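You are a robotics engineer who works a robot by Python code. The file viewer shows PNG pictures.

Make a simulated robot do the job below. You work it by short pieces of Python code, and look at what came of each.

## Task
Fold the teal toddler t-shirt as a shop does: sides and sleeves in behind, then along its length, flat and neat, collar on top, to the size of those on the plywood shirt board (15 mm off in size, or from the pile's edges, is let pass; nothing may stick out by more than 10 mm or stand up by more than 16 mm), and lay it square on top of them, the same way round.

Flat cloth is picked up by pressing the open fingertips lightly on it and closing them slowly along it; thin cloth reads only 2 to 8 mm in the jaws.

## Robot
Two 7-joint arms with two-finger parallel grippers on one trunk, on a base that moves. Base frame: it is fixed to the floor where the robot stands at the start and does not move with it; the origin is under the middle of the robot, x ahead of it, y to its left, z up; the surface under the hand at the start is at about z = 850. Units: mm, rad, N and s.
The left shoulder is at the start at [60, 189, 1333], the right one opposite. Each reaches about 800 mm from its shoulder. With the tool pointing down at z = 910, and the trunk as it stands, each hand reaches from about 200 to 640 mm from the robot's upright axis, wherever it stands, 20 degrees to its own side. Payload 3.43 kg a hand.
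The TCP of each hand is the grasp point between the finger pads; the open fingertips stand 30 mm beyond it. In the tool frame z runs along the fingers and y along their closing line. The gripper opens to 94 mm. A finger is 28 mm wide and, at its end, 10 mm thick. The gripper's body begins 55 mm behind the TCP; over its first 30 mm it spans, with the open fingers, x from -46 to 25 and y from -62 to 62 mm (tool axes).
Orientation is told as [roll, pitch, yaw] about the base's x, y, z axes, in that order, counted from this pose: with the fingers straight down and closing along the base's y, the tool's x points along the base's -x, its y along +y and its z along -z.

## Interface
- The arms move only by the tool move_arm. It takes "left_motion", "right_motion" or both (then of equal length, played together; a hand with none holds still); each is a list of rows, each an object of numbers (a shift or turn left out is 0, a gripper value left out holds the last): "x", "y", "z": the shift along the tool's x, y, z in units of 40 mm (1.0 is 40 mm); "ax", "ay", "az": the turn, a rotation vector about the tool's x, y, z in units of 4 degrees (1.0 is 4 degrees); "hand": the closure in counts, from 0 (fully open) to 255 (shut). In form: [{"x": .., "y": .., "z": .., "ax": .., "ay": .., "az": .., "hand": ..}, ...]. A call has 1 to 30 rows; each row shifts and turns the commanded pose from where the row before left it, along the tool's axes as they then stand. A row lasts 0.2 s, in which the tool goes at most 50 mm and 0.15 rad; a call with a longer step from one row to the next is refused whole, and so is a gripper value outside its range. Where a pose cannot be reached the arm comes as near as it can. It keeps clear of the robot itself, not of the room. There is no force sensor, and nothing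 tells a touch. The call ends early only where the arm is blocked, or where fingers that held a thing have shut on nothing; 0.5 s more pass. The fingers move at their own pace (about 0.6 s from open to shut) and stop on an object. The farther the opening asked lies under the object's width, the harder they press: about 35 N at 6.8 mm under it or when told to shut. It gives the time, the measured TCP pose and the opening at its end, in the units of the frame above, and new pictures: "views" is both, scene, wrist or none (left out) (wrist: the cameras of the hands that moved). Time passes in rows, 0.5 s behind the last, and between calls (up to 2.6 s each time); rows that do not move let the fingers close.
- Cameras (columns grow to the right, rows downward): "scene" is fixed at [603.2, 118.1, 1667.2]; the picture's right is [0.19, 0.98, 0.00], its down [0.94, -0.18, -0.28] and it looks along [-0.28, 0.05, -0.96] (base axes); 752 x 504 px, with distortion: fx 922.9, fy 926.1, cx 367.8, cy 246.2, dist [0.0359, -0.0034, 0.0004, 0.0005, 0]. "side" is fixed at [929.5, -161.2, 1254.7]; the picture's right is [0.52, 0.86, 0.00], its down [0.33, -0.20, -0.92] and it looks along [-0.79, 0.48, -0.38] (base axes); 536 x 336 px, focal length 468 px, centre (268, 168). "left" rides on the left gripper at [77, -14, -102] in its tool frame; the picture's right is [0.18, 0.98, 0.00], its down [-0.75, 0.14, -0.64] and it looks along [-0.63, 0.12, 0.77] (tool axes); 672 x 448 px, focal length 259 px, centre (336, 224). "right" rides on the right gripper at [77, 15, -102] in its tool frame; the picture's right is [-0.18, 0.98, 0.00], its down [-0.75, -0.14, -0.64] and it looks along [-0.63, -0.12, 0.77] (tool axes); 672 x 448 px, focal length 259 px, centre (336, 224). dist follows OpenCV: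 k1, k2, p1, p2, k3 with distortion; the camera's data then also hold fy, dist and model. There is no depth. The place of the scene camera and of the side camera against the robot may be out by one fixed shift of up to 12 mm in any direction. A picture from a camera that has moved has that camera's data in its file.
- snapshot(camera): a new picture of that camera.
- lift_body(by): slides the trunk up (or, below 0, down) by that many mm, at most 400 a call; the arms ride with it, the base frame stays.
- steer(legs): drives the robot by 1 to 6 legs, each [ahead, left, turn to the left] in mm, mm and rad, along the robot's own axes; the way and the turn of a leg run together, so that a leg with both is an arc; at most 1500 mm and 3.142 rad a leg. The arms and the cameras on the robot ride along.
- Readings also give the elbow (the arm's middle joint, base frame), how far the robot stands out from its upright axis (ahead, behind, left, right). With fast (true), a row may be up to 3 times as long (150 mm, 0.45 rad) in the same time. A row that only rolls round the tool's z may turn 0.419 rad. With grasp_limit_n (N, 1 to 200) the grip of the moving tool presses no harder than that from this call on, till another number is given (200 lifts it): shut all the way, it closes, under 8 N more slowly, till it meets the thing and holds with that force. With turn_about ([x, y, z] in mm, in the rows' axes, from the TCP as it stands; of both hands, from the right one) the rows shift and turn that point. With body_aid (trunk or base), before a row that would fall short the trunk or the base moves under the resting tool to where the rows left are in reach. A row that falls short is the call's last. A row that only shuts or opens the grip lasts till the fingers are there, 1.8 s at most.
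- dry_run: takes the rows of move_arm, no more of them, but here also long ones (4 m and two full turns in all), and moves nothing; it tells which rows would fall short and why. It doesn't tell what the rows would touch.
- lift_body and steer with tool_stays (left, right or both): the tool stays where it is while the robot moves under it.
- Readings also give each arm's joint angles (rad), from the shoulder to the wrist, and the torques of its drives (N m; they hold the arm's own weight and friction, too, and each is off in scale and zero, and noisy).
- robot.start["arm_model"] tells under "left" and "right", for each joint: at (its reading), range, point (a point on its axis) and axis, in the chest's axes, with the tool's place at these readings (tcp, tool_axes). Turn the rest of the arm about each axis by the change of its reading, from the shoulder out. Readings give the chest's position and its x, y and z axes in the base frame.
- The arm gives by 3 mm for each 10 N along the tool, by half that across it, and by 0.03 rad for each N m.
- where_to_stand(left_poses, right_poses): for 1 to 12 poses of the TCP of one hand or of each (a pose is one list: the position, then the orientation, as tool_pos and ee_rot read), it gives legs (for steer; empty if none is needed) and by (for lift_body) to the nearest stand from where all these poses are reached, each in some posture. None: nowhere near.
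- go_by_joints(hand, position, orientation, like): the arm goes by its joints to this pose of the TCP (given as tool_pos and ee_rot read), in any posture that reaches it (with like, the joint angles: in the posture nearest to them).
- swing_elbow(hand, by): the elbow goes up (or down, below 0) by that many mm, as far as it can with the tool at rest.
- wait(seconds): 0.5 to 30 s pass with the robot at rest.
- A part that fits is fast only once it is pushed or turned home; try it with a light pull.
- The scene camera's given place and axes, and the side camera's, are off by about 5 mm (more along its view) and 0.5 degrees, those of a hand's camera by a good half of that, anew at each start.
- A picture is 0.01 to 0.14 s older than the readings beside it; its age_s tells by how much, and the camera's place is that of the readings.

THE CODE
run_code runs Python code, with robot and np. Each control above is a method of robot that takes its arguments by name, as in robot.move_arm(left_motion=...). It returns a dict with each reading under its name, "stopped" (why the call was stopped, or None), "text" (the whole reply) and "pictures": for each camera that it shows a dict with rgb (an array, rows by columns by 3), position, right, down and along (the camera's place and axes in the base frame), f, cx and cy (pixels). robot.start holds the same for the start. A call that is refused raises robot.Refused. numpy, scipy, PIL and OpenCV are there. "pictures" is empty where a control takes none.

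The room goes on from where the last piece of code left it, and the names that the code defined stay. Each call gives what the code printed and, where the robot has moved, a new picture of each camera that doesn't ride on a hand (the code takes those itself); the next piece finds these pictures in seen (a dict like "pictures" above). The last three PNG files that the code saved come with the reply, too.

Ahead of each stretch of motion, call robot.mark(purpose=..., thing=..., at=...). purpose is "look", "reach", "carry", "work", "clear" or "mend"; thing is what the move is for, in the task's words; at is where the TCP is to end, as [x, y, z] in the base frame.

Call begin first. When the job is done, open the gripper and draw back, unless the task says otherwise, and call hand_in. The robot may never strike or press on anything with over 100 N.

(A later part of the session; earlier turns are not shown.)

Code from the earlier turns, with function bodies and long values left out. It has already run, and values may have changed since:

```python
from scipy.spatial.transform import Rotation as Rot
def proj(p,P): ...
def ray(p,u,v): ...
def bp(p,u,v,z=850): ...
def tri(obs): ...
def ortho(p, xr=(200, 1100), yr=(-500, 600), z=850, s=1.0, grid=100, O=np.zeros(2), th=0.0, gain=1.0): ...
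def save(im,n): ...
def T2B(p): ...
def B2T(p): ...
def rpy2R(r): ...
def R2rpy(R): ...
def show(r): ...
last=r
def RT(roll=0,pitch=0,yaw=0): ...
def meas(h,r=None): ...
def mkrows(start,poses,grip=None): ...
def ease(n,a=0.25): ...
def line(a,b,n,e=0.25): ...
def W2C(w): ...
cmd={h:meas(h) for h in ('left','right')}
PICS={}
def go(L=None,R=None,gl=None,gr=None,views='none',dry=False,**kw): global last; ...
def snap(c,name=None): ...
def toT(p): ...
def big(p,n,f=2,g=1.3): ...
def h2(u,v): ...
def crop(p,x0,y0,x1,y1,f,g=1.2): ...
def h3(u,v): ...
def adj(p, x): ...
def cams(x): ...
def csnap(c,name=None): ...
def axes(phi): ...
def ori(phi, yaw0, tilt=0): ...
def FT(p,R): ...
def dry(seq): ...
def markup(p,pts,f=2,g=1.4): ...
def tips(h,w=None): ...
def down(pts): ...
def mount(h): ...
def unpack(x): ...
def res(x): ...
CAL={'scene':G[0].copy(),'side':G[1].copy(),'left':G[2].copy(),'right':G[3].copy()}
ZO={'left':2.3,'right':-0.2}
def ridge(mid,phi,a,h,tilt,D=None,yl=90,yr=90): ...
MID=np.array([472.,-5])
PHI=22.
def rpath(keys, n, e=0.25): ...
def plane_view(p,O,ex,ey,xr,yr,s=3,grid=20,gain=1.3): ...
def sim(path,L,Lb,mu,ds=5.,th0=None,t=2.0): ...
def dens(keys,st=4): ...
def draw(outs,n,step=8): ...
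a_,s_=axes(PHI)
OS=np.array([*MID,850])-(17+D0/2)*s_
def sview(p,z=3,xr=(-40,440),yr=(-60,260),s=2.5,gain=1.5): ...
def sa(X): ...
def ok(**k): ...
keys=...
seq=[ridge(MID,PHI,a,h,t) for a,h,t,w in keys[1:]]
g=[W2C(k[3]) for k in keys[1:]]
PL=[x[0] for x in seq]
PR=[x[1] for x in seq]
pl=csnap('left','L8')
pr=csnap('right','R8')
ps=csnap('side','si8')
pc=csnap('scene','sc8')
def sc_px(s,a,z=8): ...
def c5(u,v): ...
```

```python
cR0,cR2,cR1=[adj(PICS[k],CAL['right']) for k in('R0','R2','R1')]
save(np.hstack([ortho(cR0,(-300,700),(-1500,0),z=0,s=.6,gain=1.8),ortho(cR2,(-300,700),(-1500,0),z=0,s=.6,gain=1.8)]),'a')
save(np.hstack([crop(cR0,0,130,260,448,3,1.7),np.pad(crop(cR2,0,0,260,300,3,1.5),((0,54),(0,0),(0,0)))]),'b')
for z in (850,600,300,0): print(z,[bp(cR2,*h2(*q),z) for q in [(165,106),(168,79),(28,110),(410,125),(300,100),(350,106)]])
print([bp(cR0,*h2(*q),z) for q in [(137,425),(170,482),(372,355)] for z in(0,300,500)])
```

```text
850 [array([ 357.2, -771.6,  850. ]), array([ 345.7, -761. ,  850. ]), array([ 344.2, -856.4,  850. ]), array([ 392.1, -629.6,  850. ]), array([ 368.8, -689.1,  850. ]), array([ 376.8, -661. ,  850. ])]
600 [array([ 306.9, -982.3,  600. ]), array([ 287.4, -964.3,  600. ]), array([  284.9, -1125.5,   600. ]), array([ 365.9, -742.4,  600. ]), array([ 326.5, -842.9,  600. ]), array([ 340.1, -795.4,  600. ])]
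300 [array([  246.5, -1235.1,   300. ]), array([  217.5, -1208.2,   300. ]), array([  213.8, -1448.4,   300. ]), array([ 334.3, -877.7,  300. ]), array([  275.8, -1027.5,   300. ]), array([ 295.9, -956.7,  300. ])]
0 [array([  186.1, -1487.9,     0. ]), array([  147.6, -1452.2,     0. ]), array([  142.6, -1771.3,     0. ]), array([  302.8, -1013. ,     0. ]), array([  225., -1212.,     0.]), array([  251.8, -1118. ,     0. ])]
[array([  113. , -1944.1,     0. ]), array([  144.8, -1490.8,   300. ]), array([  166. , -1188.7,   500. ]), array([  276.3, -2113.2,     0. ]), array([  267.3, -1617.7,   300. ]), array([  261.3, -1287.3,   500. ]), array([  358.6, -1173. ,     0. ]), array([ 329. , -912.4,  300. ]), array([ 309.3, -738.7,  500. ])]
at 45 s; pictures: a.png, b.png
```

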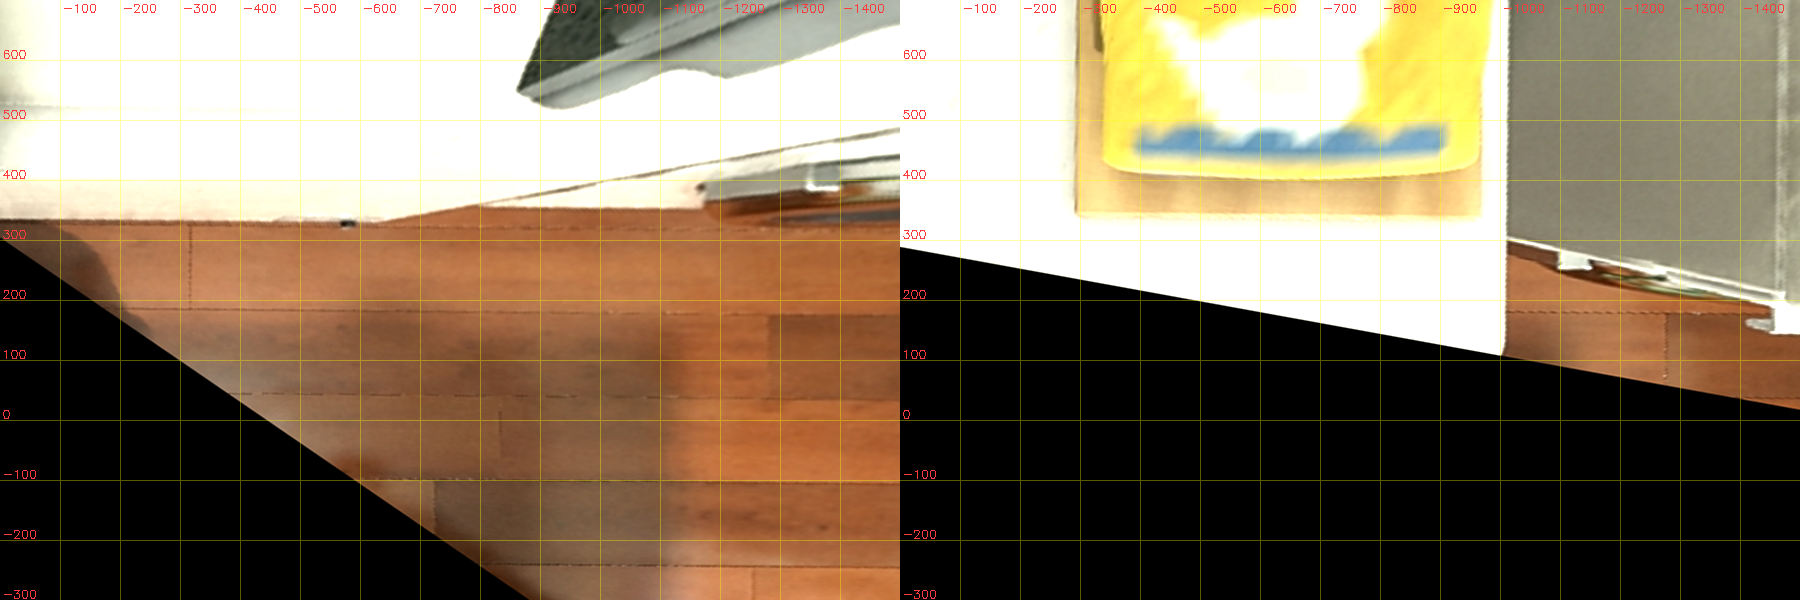

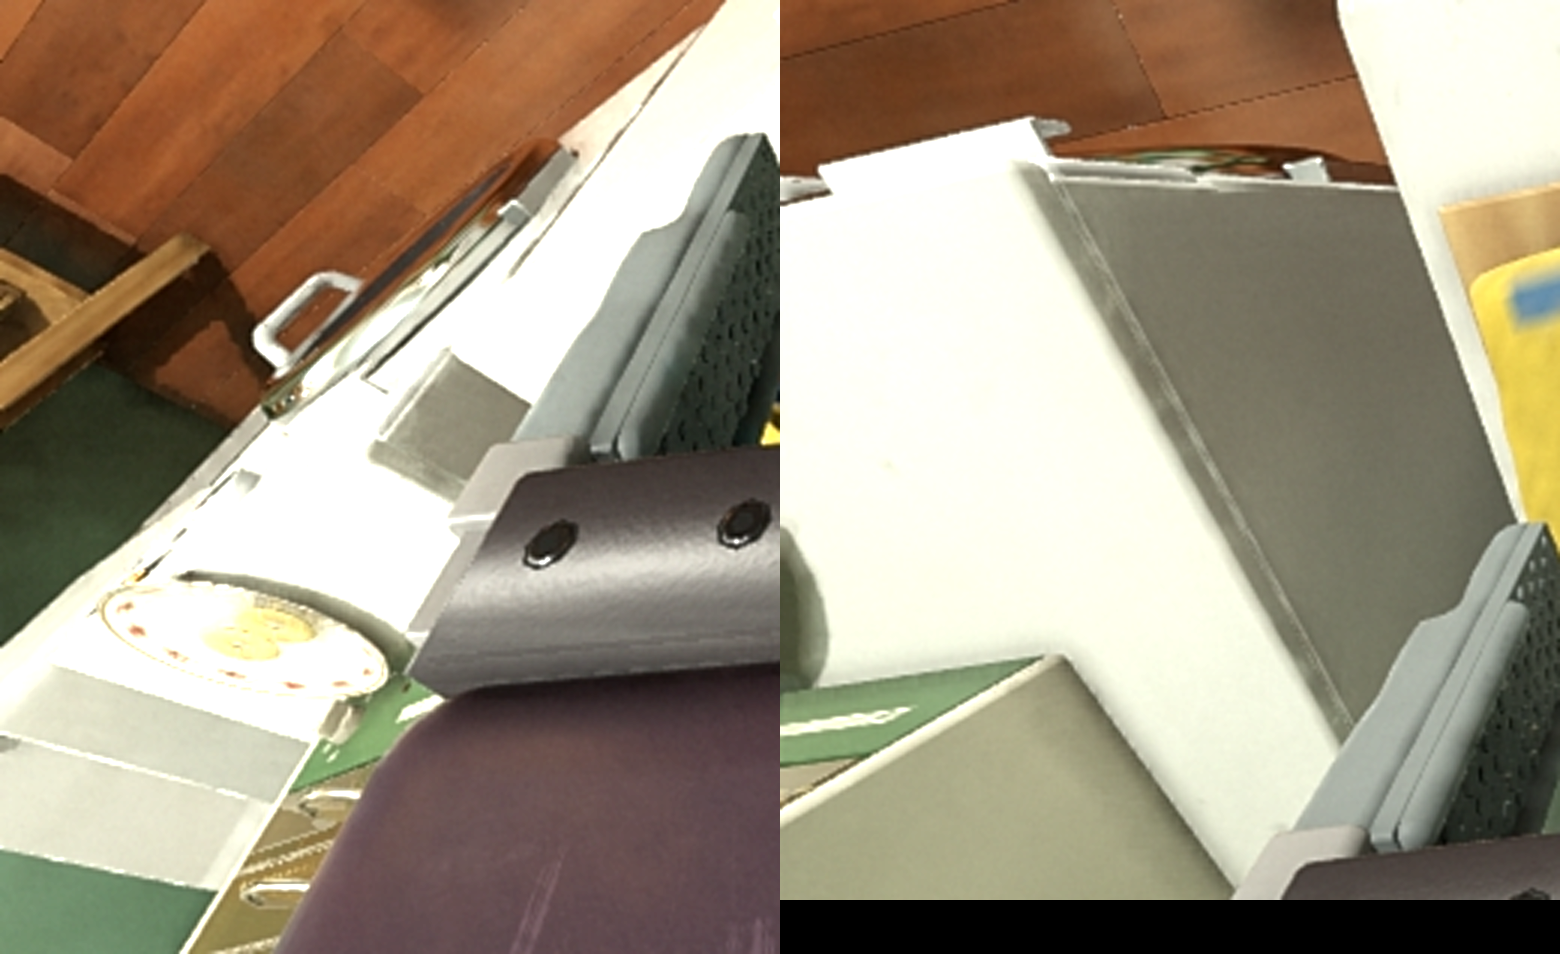

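```python
def cre(c,phi,z,tilt,D):
    # crease grip: c = middle of the fingertips (u,v); phi = strip heading; tilt>0: fingers point to the collar
    a,s=axes(phi); C=np.array([c[0],c[1],z]); Rt_=Rot.from_rotvec(a*np.radians(tilt)).as_matrix()
    return FT(C-a*D/2+[0,0,ZO['left']],Rt_@RT(0,0,-phi)),FT(C+a*D/2+[0,0,ZO['right']],Rt_@RT(0,0,180-phi))
print(cre((0,0),90,0,45,100)[0][1][:,2])
SC=191; D1=129.
cP=(OS+SC*s_+80.5*a_)[:2]; print(cP)
midL=(FT(OS+270*s_+0*a_+[0,0,90],RT(0,0,23)),FT(OS+90*s_+90*a_+[0,0,90],RT(0,0,113)))
pick=[midL,cre(cP,PHI,900,0,D1),cre(cP,PHI,852,0,D1),cre(cP,PHI,1075,0,D1)]
dry(pick)
for du in (0,60,120):
  for vv in (-58,20,-140):
    for tl in (45,60):
        seq=pick+[cre((cP[0],vv),56,1130,0,D1),cre((620+du,vv),90,1110,10 if du==0 else 20,D1),cre((530+du,vv),90,1020,30,D1),cre((445+du,vv),90,935,tl,D1),cre((400+du,vv),90,945,tl,D1)]
        print(du,vv,tl); dry(seq)
```

```text
[ 0.7  0.  -0.7]
[547.9 -31.9]
    right hand would fall short: row 1 (row 1: the arm can't take that pose from this posture; short by 38.0 mm and 0.209 rad; )
0 -58 45
    left hand would fall short: row 9 (row 9: the arm would meet the robot's body; short by 25.0 mm and 0.0 rad; the last pose is in reach with the trunk moved by -200.0 mm; with body_aid the robot looks for a place from which the rows are in reach)
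    right hand would fall short: row 1, 9 (row 1: the arm can't take that pose from this posture; short by 38.0 mm and 0.209 rad; the last pose is in reach with the trunk moved by -200.0 mm; with body_aid the robot looks for a place from which the rows are in reach)
0 -58 60
    left hand would fall short: row 8, 9 (row 8: joint 3, 6 at its end (1 is at the shoulder); short by 35.0 mm and 0.14 rad; the last pose is in reach with the trunk moved by -250.0 mm; with body_aid the robot looks for a place from which the rows are in reach)
    right hand would fall short: row 1, 8, 9 (row 1: the arm can't take that pose from this posture; short by 38.0 mm and 0.209 rad; the last pose is in reach with the trunk moved by -250.0 mm; with body_aid the robot looks for a place from which the rows are in reach)
0 20 45
    left hand would fall short: row 7, 8, 9 (row 7: joint 3 at its end (1 is at the shoulder); short by 9.0 mm and 0.017 rad; the last pose is in reach with the trunk moved by 50.0 mm; with body_aid the robot looks for a place from which the rows are in reach)
    right hand would fall short: row 1, 9 (row 1: the arm can't take that pose from this posture; short by 38.0 mm and 0.209 rad; the last pose is in reach with the trunk moved by -200.0 mm; with body_aid the robot looks for a place from which the rows are in reach)
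0 20 60
    left hand would fall short: row 7, 8, 9 (row 7: joint 3 at its end (1 is at the shoulder); short by 9.0 mm and 0.017 rad; the last pose is in reach with the trunk moved by 50.0 mm; with body_aid the robot looks for a place from which the rows are in reach)
    right hand would fall short: row 1, 8, 9 (row 1: the arm can't take that pose from this posture; short by 38.0 mm and 0.209 rad; the last pose is in reach with the trunk moved by -250.0 mm; with body_aid the robot looks for a place from which the rows are in reach)
0 -140 45
    left hand would fall short: row 9 (row 9: the arm would meet the robot's body; short by 32.0 mm and 0.0 rad; the last pose is in reach with the trunk moved by -550.0 mm; with body_aid the robot looks for a place from which the rows are in reach)
    right hand would fall short: row 1, 7, 8, 9 (row 1: the arm can't take that pose from this posture; short by 38.0 mm and 0.209 rad; the last pose is in reach with the trunk moved by 50.0 mm; with body_aid the robot looks for a place from which the rows are in reach)
0 -140 60
    left hand would fall short: row 8, 9 (row 8: the arm would meet the robot's body; short by 23.0 mm and 0.087 rad; the last pose is in reach with the trunk moved by -600.0 mm; with body_aid the robot looks for a place from which the rows are in reach)
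    right hand would fall short: row 1, 7, 8, 9 (row 1: the arm can't take that pose from this posture; short by 38.0 mm and 0.209 rad; the last pose is in reach with the trunk moved by 50.0 mm; with body_aid the robot looks for a place from which the rows are in reach)
60 -58 45
    right hand would fall short: row 1 (row 1: the arm can't take that pose from this posture; short by 38.0 mm and 0.209 rad; )
60 -58 60
    left hand would fall short: row 8, 9 (row 8: joint 3, 6 at its end (1 is at the shoulder); short by 16.0 mm and 0.07 rad; )
    right hand would fall short: row 1, 8, 9 (row 1: the arm can't take that pose from this posture; short by 38.0 mm and 0.209 rad; )
60 20 45
    left hand would fall short: row 8 (row 8: joint 3, 5 at its end (1 is at the shoulder); short by 22.0 mm and 0.052 rad; )
    right hand would fall short: row 1 (row 1: the arm can't take that pose from this posture; short by 38.0 mm and 0.209 rad; )
60 20 60
    left hand would fall short: row 8, 9 (row 8: joint 3 at its end (1 is at the shoulder); short by 122.0 mm and 0.454 rad; )
    right hand would fall short: row 1, 9 (row 1: the arm can't take that pose from this posture; short by 38.0 mm and 0.209 rad; the last pose is in reach with the trunk moved by -200.0 mm; with body_aid the robot looks for a place from which the rows are in reach)
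60 -140 45
    right hand would fall short: row 1, 8, 9 (row 1: the arm can't take that pose from this posture; short by 38.0 mm and 0.209 rad; )
60 -140 60
    left hand would fall short: row 9 (row 9: joint 3, 6 at its end (1 is at the shoulder); short by 24.0 mm and 0.017 rad; the last pose is in reach with the trunk moved by -500.0 mm; with body_aid the robot looks for a place from which the rows are in reach)
    right hand would fall short: row 1, 8, 9 (row 1: the arm can't take that pose from this posture; short by 38.0 mm and 0.209 rad; )
120 -58 45
    right hand would fall short: row 1 (row 1: the arm can't take that pose from this posture; short by 38.0 mm and 0.209 rad; )
120 -58 60
    left hand would fall short: row 9 (row 9: joint 3, 6 at its end (1 is at the shoulder); short by 25.0 mm and 0.017 rad; )
    right hand would fall short: row 1, 9 (row 1: the arm can't take that pose from this posture; short by 38.0 mm and 0.209 rad; )
120 20 45
    left hand would fall short: row 9 (row 9: joint 3, 5 at its end (1 is at the shoulder); short by 35.0 mm and 0.017 rad; )
    right hand would fall short: row 1 (row 1: the arm can't take that pose from this posture; short by 38.0 mm and 0.209 rad; )
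120 20 60
    left hand would fall short: row 8, 9 (row 8: joint 3, 5 at its end (1 is at the shoulder); short by 46.0 mm and 0.192 rad; )
    right hand would fall short: row 1 (row 1: the arm can't take that pose from this posture; short by 38.0 mm and 0.209 rad; )
120 -140 45
    right hand would fall short: row 1, 8, 9 (row 1: the arm can't take that pose from this posture; short by 38.0 mm and 0.209 rad; )
120 -140 60
    right hand would fall short: row 1, 8, 9 (row 1: the arm can't take that pose from this posture; short by 38.0 mm and 0.209 rad; )
at 45 s; pictures: scene, side
```

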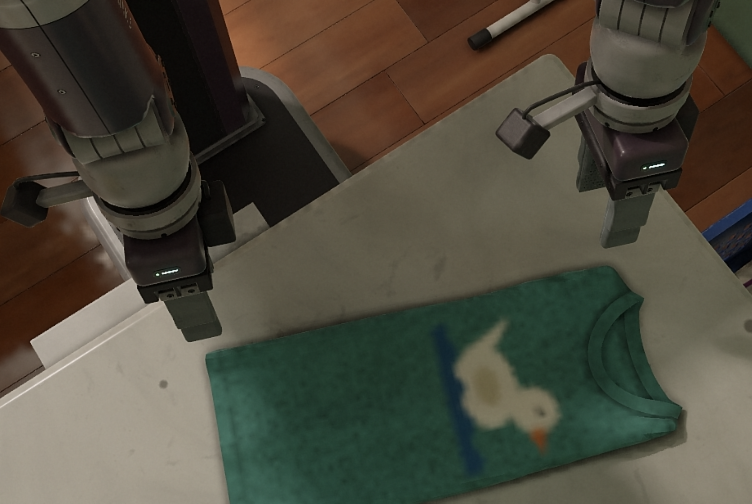

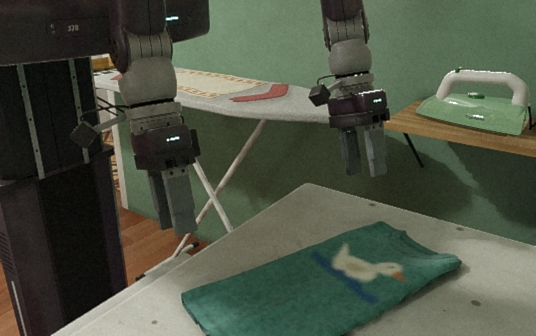

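```python
from scipy.interpolate import PchipInterpolator
def spath(keys,n,e=.25):
    # keys: (t, s, a, h, yaw0, tilt) in strip frame -> poses
    K=np.array(keys,float); f=PchipInterpolator(K[:,0],K[:,1:]); out=[]
    for t in ease(n,e):
        s,a,h,y,tl=f(t); out.append(FT(OS+s*s_+a*a_+[0,0,h],ori(PHI,y,tl)))
    return out
def chk(P,start):
    p,R=start; m=[0,0]
    for q,Q in P: m=[max(m[0],np.linalg.norm(q-p)),max(m[1],Rot.from_matrix(R.T@Q).magnitude())]; p,R=q,Q
    return np.round(m,3).tolist()
HV=48
for n in (18,):
  for tm in (8,14,18):
    PL=spath([(0,358,-26,94.3,90,18),(.5,275,5,85,45,tm*.6),(1,SC,16,HV+2.3,0,0)],n)
    PR=spath([(0,17,-26,91.8,90,18),(.5,70,100,95,130,tm),(1,SC,145,HV,180,0)],n)
    print(tm,chk(PL,cmd['left']),chk(PR,cmd['right'])); go(L=PL,R=PR,dry=True)
```

```text
8 [13.774, 0.122] [22.754, 0.132]
every row is in reach
14 [13.802, 0.119] [22.58, 0.137]
every row is in reach
18 [13.823, 0.12] [22.691, 0.143]
every row is in reach
at 45 s; pictures: scene, side
```

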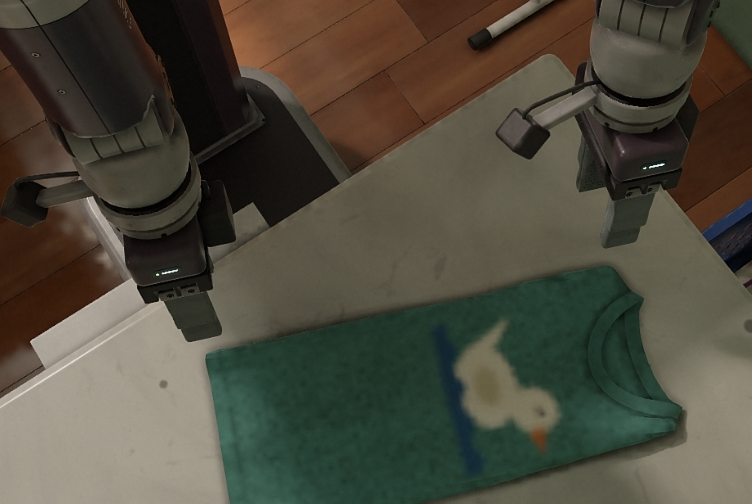

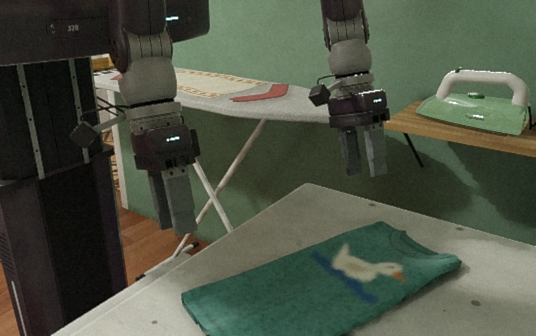

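```python
n=18; tm=14
PL=spath([(0,358,-26,94.3,90,18),(.5,275,5,85,45,tm*.6),(1,SC,16,HV+2.3,0,0)],n)
PR=spath([(0,17,-26,91.8,90,18),(.5,70,100,95,130,tm),(1,SC,145,HV,180,0)],n)
g=[W2C(52)]*n
robot.mark(purpose='reach',thing='teal toddler t-shirt, lengthwise fold line',at=T2B(PL[-1][0]).tolist())
r=go(L=PL,R=PR,gl=g,gr=g)
pl=csnap('left','L9');pr=csnap('right','R9');ps=csnap('side','si9');pc=csnap('scene','sc9')
def down(pts,z=862): return [np.array([q[0],q[1],z]) for q in pts]
save(np.vstack([markup(pl,tips('left')+down(tips('left')))[:600],markup(pr,tips('right')+down(tips('right')))[:600]]),'a')
save(np.vstack([sview(pl,10,(0,400),(-40,200),3),sview(pr,10,(0,400),(-40,200),3)]),'b')
```

```text
left T [486.9  -8.9 931.3] rpy [  0.    0.  -22.2] w 51.6 q [-0.382, 0.859, 0.829, 1.157, -0.005, 0.295, -0.003]
right T [607.3 -57.2 929. ] rpy [  0.2   0.1 158.1] w 52.2 q [-0.372, 1.548, -0.127, 1.063, -0.007, 0.654, -2.381]
stopped None t 49.3 base [83.3, -26.2, 0.42] chest [85.0, -22.7, 1335.0]
at 49 s; pictures: scene, side, a.png, b.png
```

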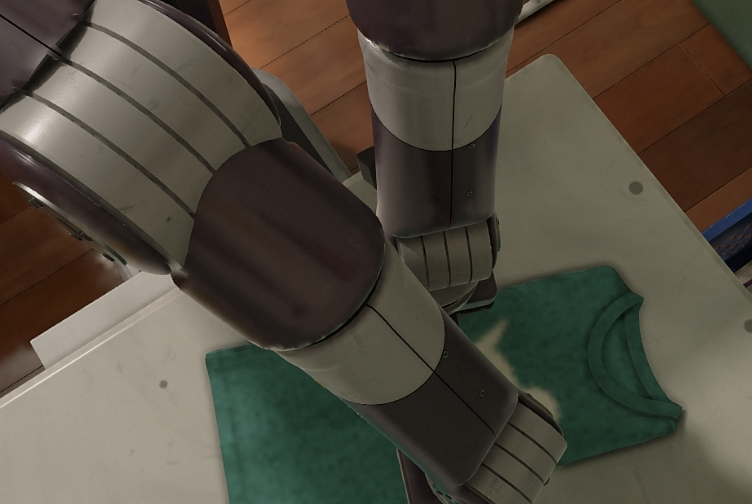

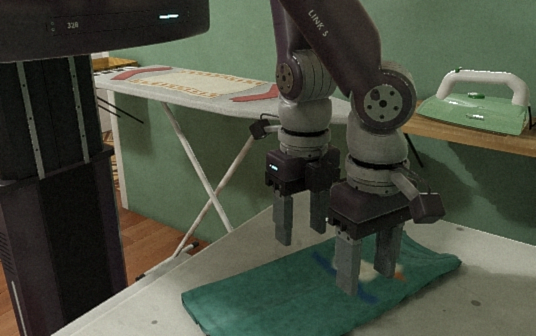

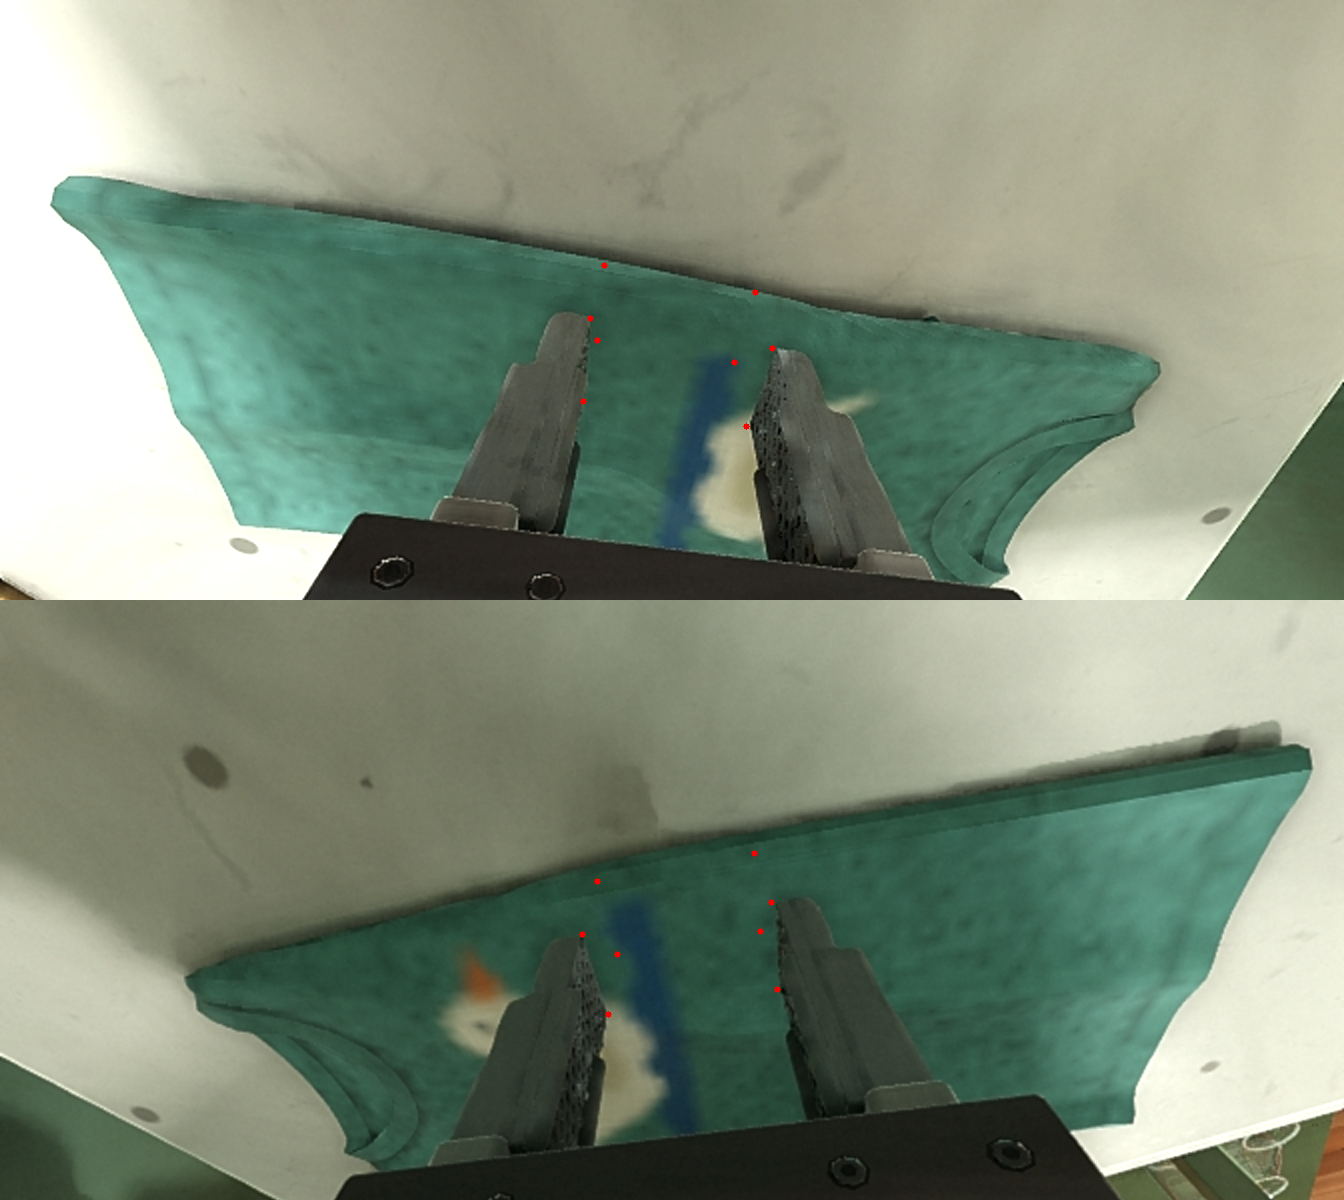

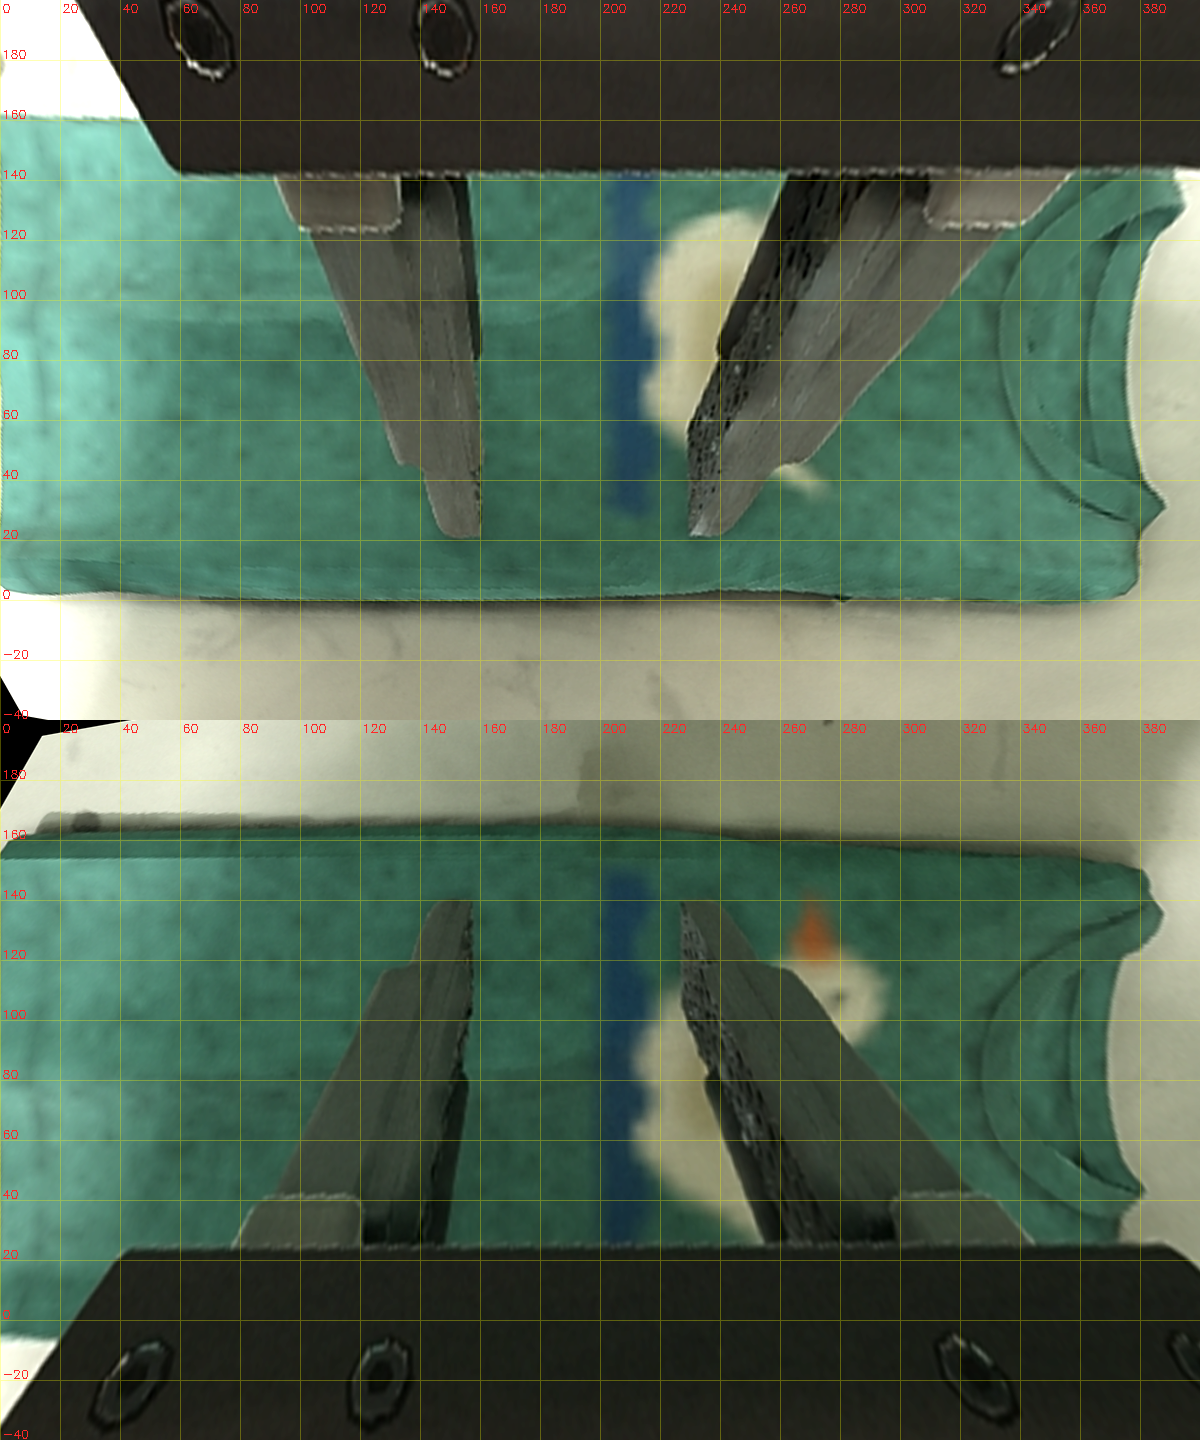

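```python
tq0=(np.array(last['left_joint torques']),np.array(last['right_joint torques']))
tl=FT(OS+SC*s_+17.5*a_+[0,0,3.7],ori(PHI,0,0)); tr=FT(OS+SC*s_+146*a_+[0,0,1.5],ori(PHI,180,0))
PL=line(cmd['left'],tl,6,.45);PR=line(cmd['right'],tr,6,.45)
ok(L=PL,R=PR)
robot.mark(purpose='reach',thing='teal toddler t-shirt, lengthwise fold line',at=T2B(tl[0]).tolist())
r=go(L=PL,R=PR)
print(tl[0],tr[0]); print(np.array(r['left_joint torques'])-tq0[0],np.array(r['right_joint torques'])-tq0[1])
pl=csnap('left');pr=csnap('right')
save(np.hstack([crop(pl,230,100,450,260,4,1.5),crop(pr,230,100,450,260,4,1.7)]),'a')
```

```text
every row is in reach
left T [488.2 -10.  886.8] rpy [ -0.   -0.1 -22.2] w 51.6 q [-0.38, 1.03, 0.798, 1.037, -0.005, 0.274, -0.002]
right T [608.7 -57.6 883.9] rpy [  0.1   0.2 158.1] w 52.2 q [-0.37, 1.721, -0.141, 0.867, -0.007, 0.691, -2.382]
stopped None t 50.9 base [83.3, -26.2, 0.42] chest [84.8, -23.0, 1335.5]
[489.5  -8.3 883.7] [608.7 -56.4 881.5]
[-0.6  2.3  1.9  0.3 -0.1  0.1  0. ] [ 0.4  2.   0.4 -0.2  0.1  0.2 -0.1]
at 51 s; pictures: scene, side, a.png
```

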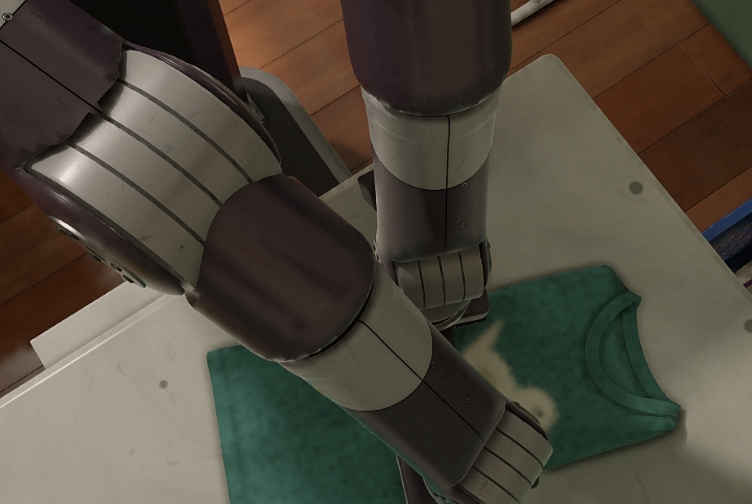

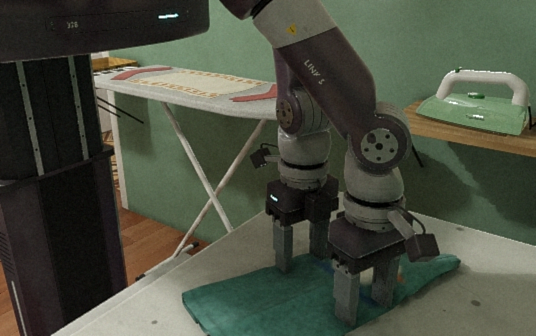

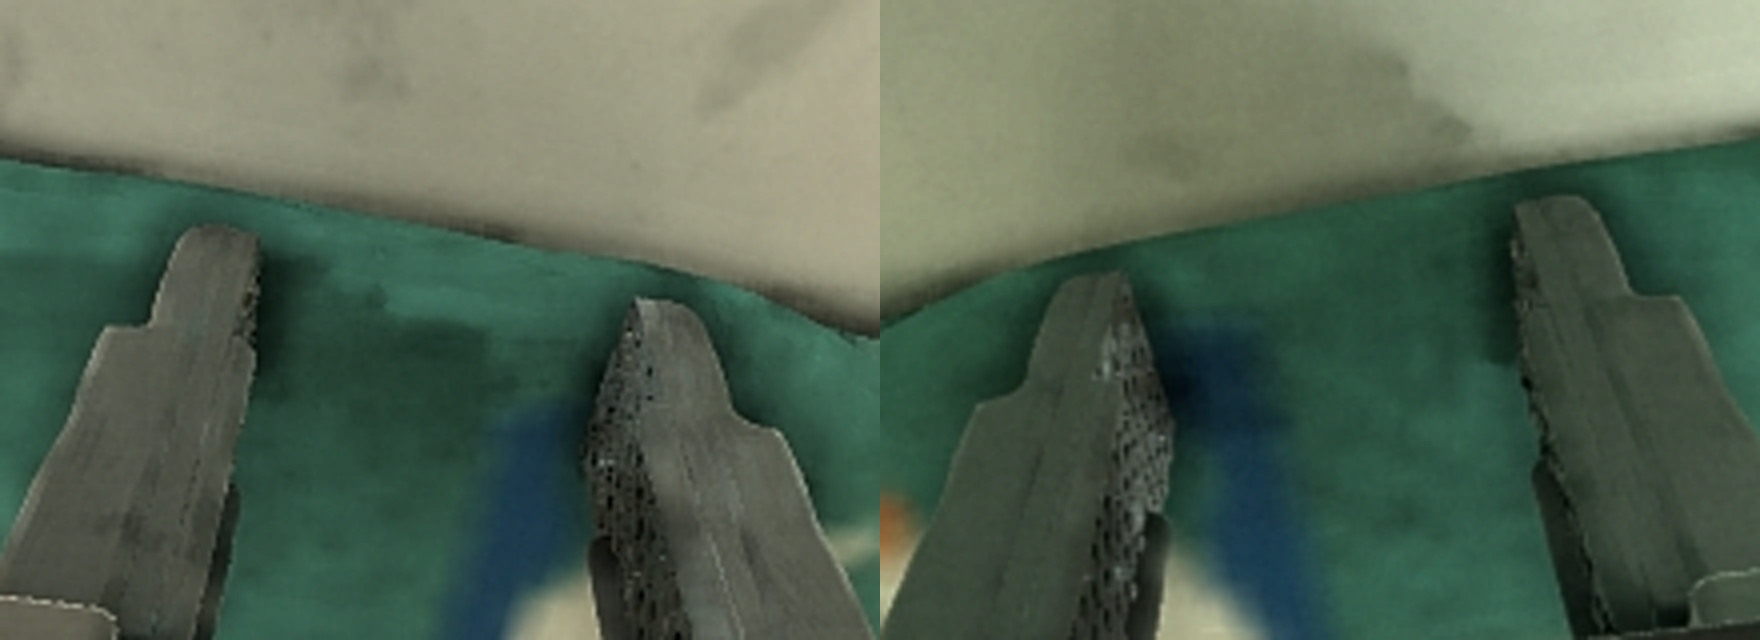

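```python
ws=[47,42,37,32,27,22,17,0]
g=[W2C(w) for w in ws]
robot.mark(purpose='reach',thing='teal toddler t-shirt, pinch the lengthwise fold line',at=T2B(cmd['left'][0]).tolist())
r=go(L=[cmd['left']]*len(ws),R=[cmd['right']]*len(ws),gl=g,gr=g)
print(np.array(r['left_joint torques'])-tq0[0],np.array(r['right_joint torques'])-tq0[1])
pl=csnap('left');pr=csnap('right')
save(np.hstack([crop(pl,230,100,450,260,4,1.5),crop(pr,230,100,450,260,4,1.7)]),'a')
save(np.vstack([crop(pl,0,0,672,300,2,1.4),crop(pr,0,0,672,300,2,1.6)]),'b')
```

```text
left T [488.9 -10.1 886.5] rpy [  0.1  -0.1 -22. ] w 8.1 q [-0.382, 1.031, 0.796, 1.035, -0.012, 0.274, 0.007]
right T [608.5 -57.8 883.9] rpy [  0.2  -0.2 158.3] w 7.5 q [-0.368, 1.726, -0.143, 0.859, -0.002, 0.703, -2.391]
stopped None t 57.8 base [83.3, -26.2, 0.42] chest [84.8, -22.9, 1335.3]
[-0.4  2.3  2.1  0.3 -0.   0.1  0.1] [ 0.   2.   1.   0.3  0.   0.1 -0. ]
at 58 s; pictures: scene, side, a.png, b.png
```

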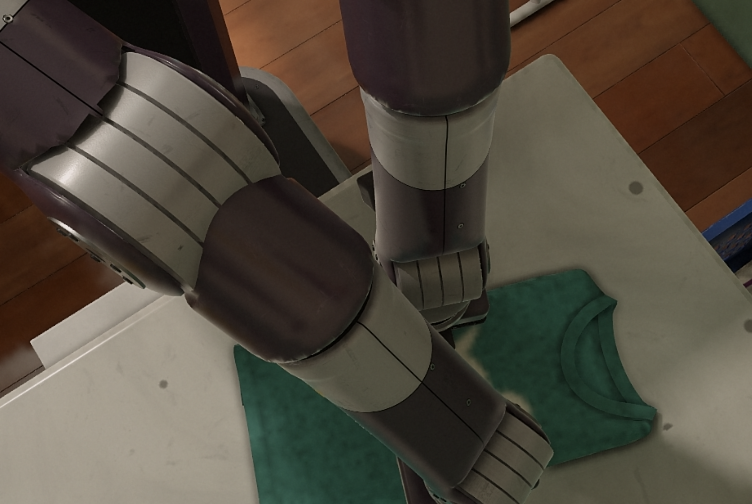

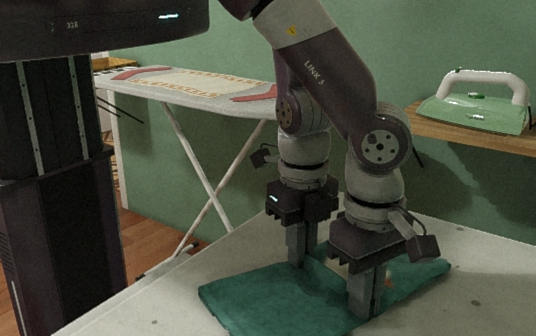

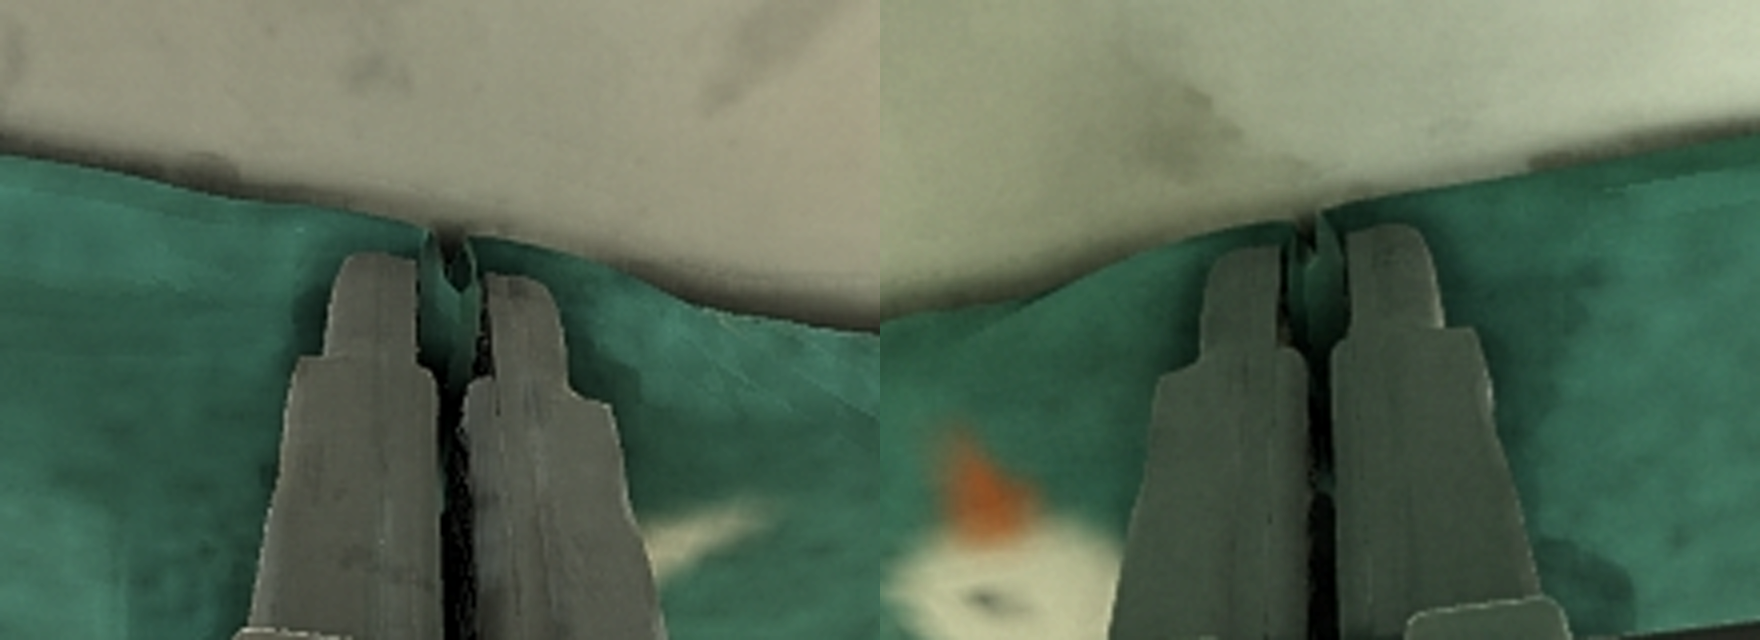

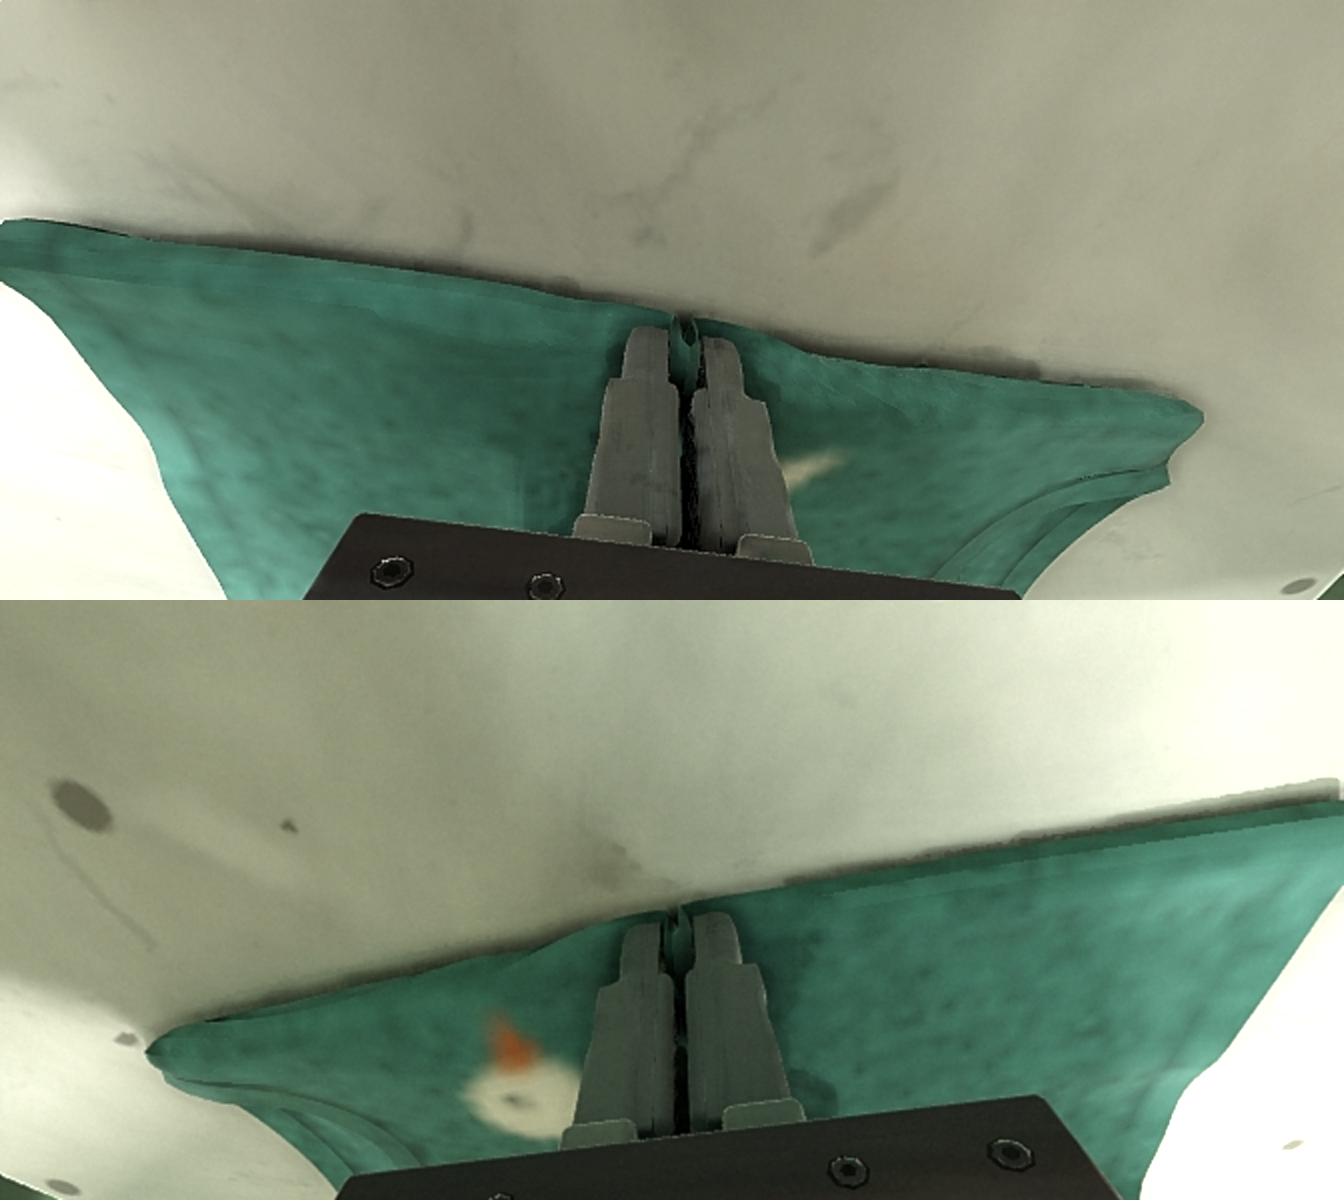

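```python
pL,pR=meas('left')[0],meas('right')[0]
cP=(pL+pR)[:2]/2; d=(pR-pL)[:2]; phiB=np.degrees(np.arctan2(-d[1],d[0])); D1=np.linalg.norm(d); print(cP,phiB,D1)
D1=D1+0.5
def cpath(keys,n,e=.25,smooth=True):
    # keys: (u,v,phi,z,tilt)
    K=np.array(keys,float); ds=np.linalg.norm(np.diff(K*[1,1,2.5,1,1.5],axis=0),axis=1)+1e-6; S=np.r_[0,np.cumsum(ds)]; S/=S[-1]
    f=PchipInterpolator(S,K) if smooth and len(K)>2 else (lambda s:[np.interp(s,S,K[:,j]) for j in range(5)])
    seq=[]
    for s in ease(n,e):
        k=f(s); seq.append(cre(k[:2],k[2],k[3],k[4],D1))
    return [x[0] for x in seq],[x[1] for x in seq]
c0=[*cP,PHI,852,0]; c1=[*cP,PHI,1055,0]
PL,PR=cpath([c0,c1],14,.3)
ok(L=PL,R=PR)
robot.mark(purpose='work',thing='teal toddler t-shirt, fold along its length',at=T2B(PL[-1][0]).tolist())
r=go(L=PL,R=PR)
pl=csnap('left');pr=csnap('right');ps=csnap('side','si10')
save(np.hstack([crop(pl,230,0,450,260,4,1.5),crop(pr,230,0,450,260,4,1.7)]),'a')
save(crop(ps,240,100,440,336,5,1.8),'b')
```

```text
[548.7 -33.9] 21.74193257076597 128.77519171020472
every row is in reach
left T [ 487.7  -10.7 1088.3] rpy [  0.2  -0.1 -22.1] w 8.1 q [-0.386, 0.405, 0.764, 1.45, -0.007, 0.52, 0.007]
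right T [ 608.7  -59.1 1085.8] rpy [  0.2  -0.2 158.2] w 7.5 q [-0.367, 1.133, -0.113, 1.326, -0.002, 0.799, -2.393]
stopped None t 61.0 base [83.3, -26.2, 0.42] chest [85.3, -22.6, 1335.3]
at 63 s; pictures: scene, side, a.png, b.png
```

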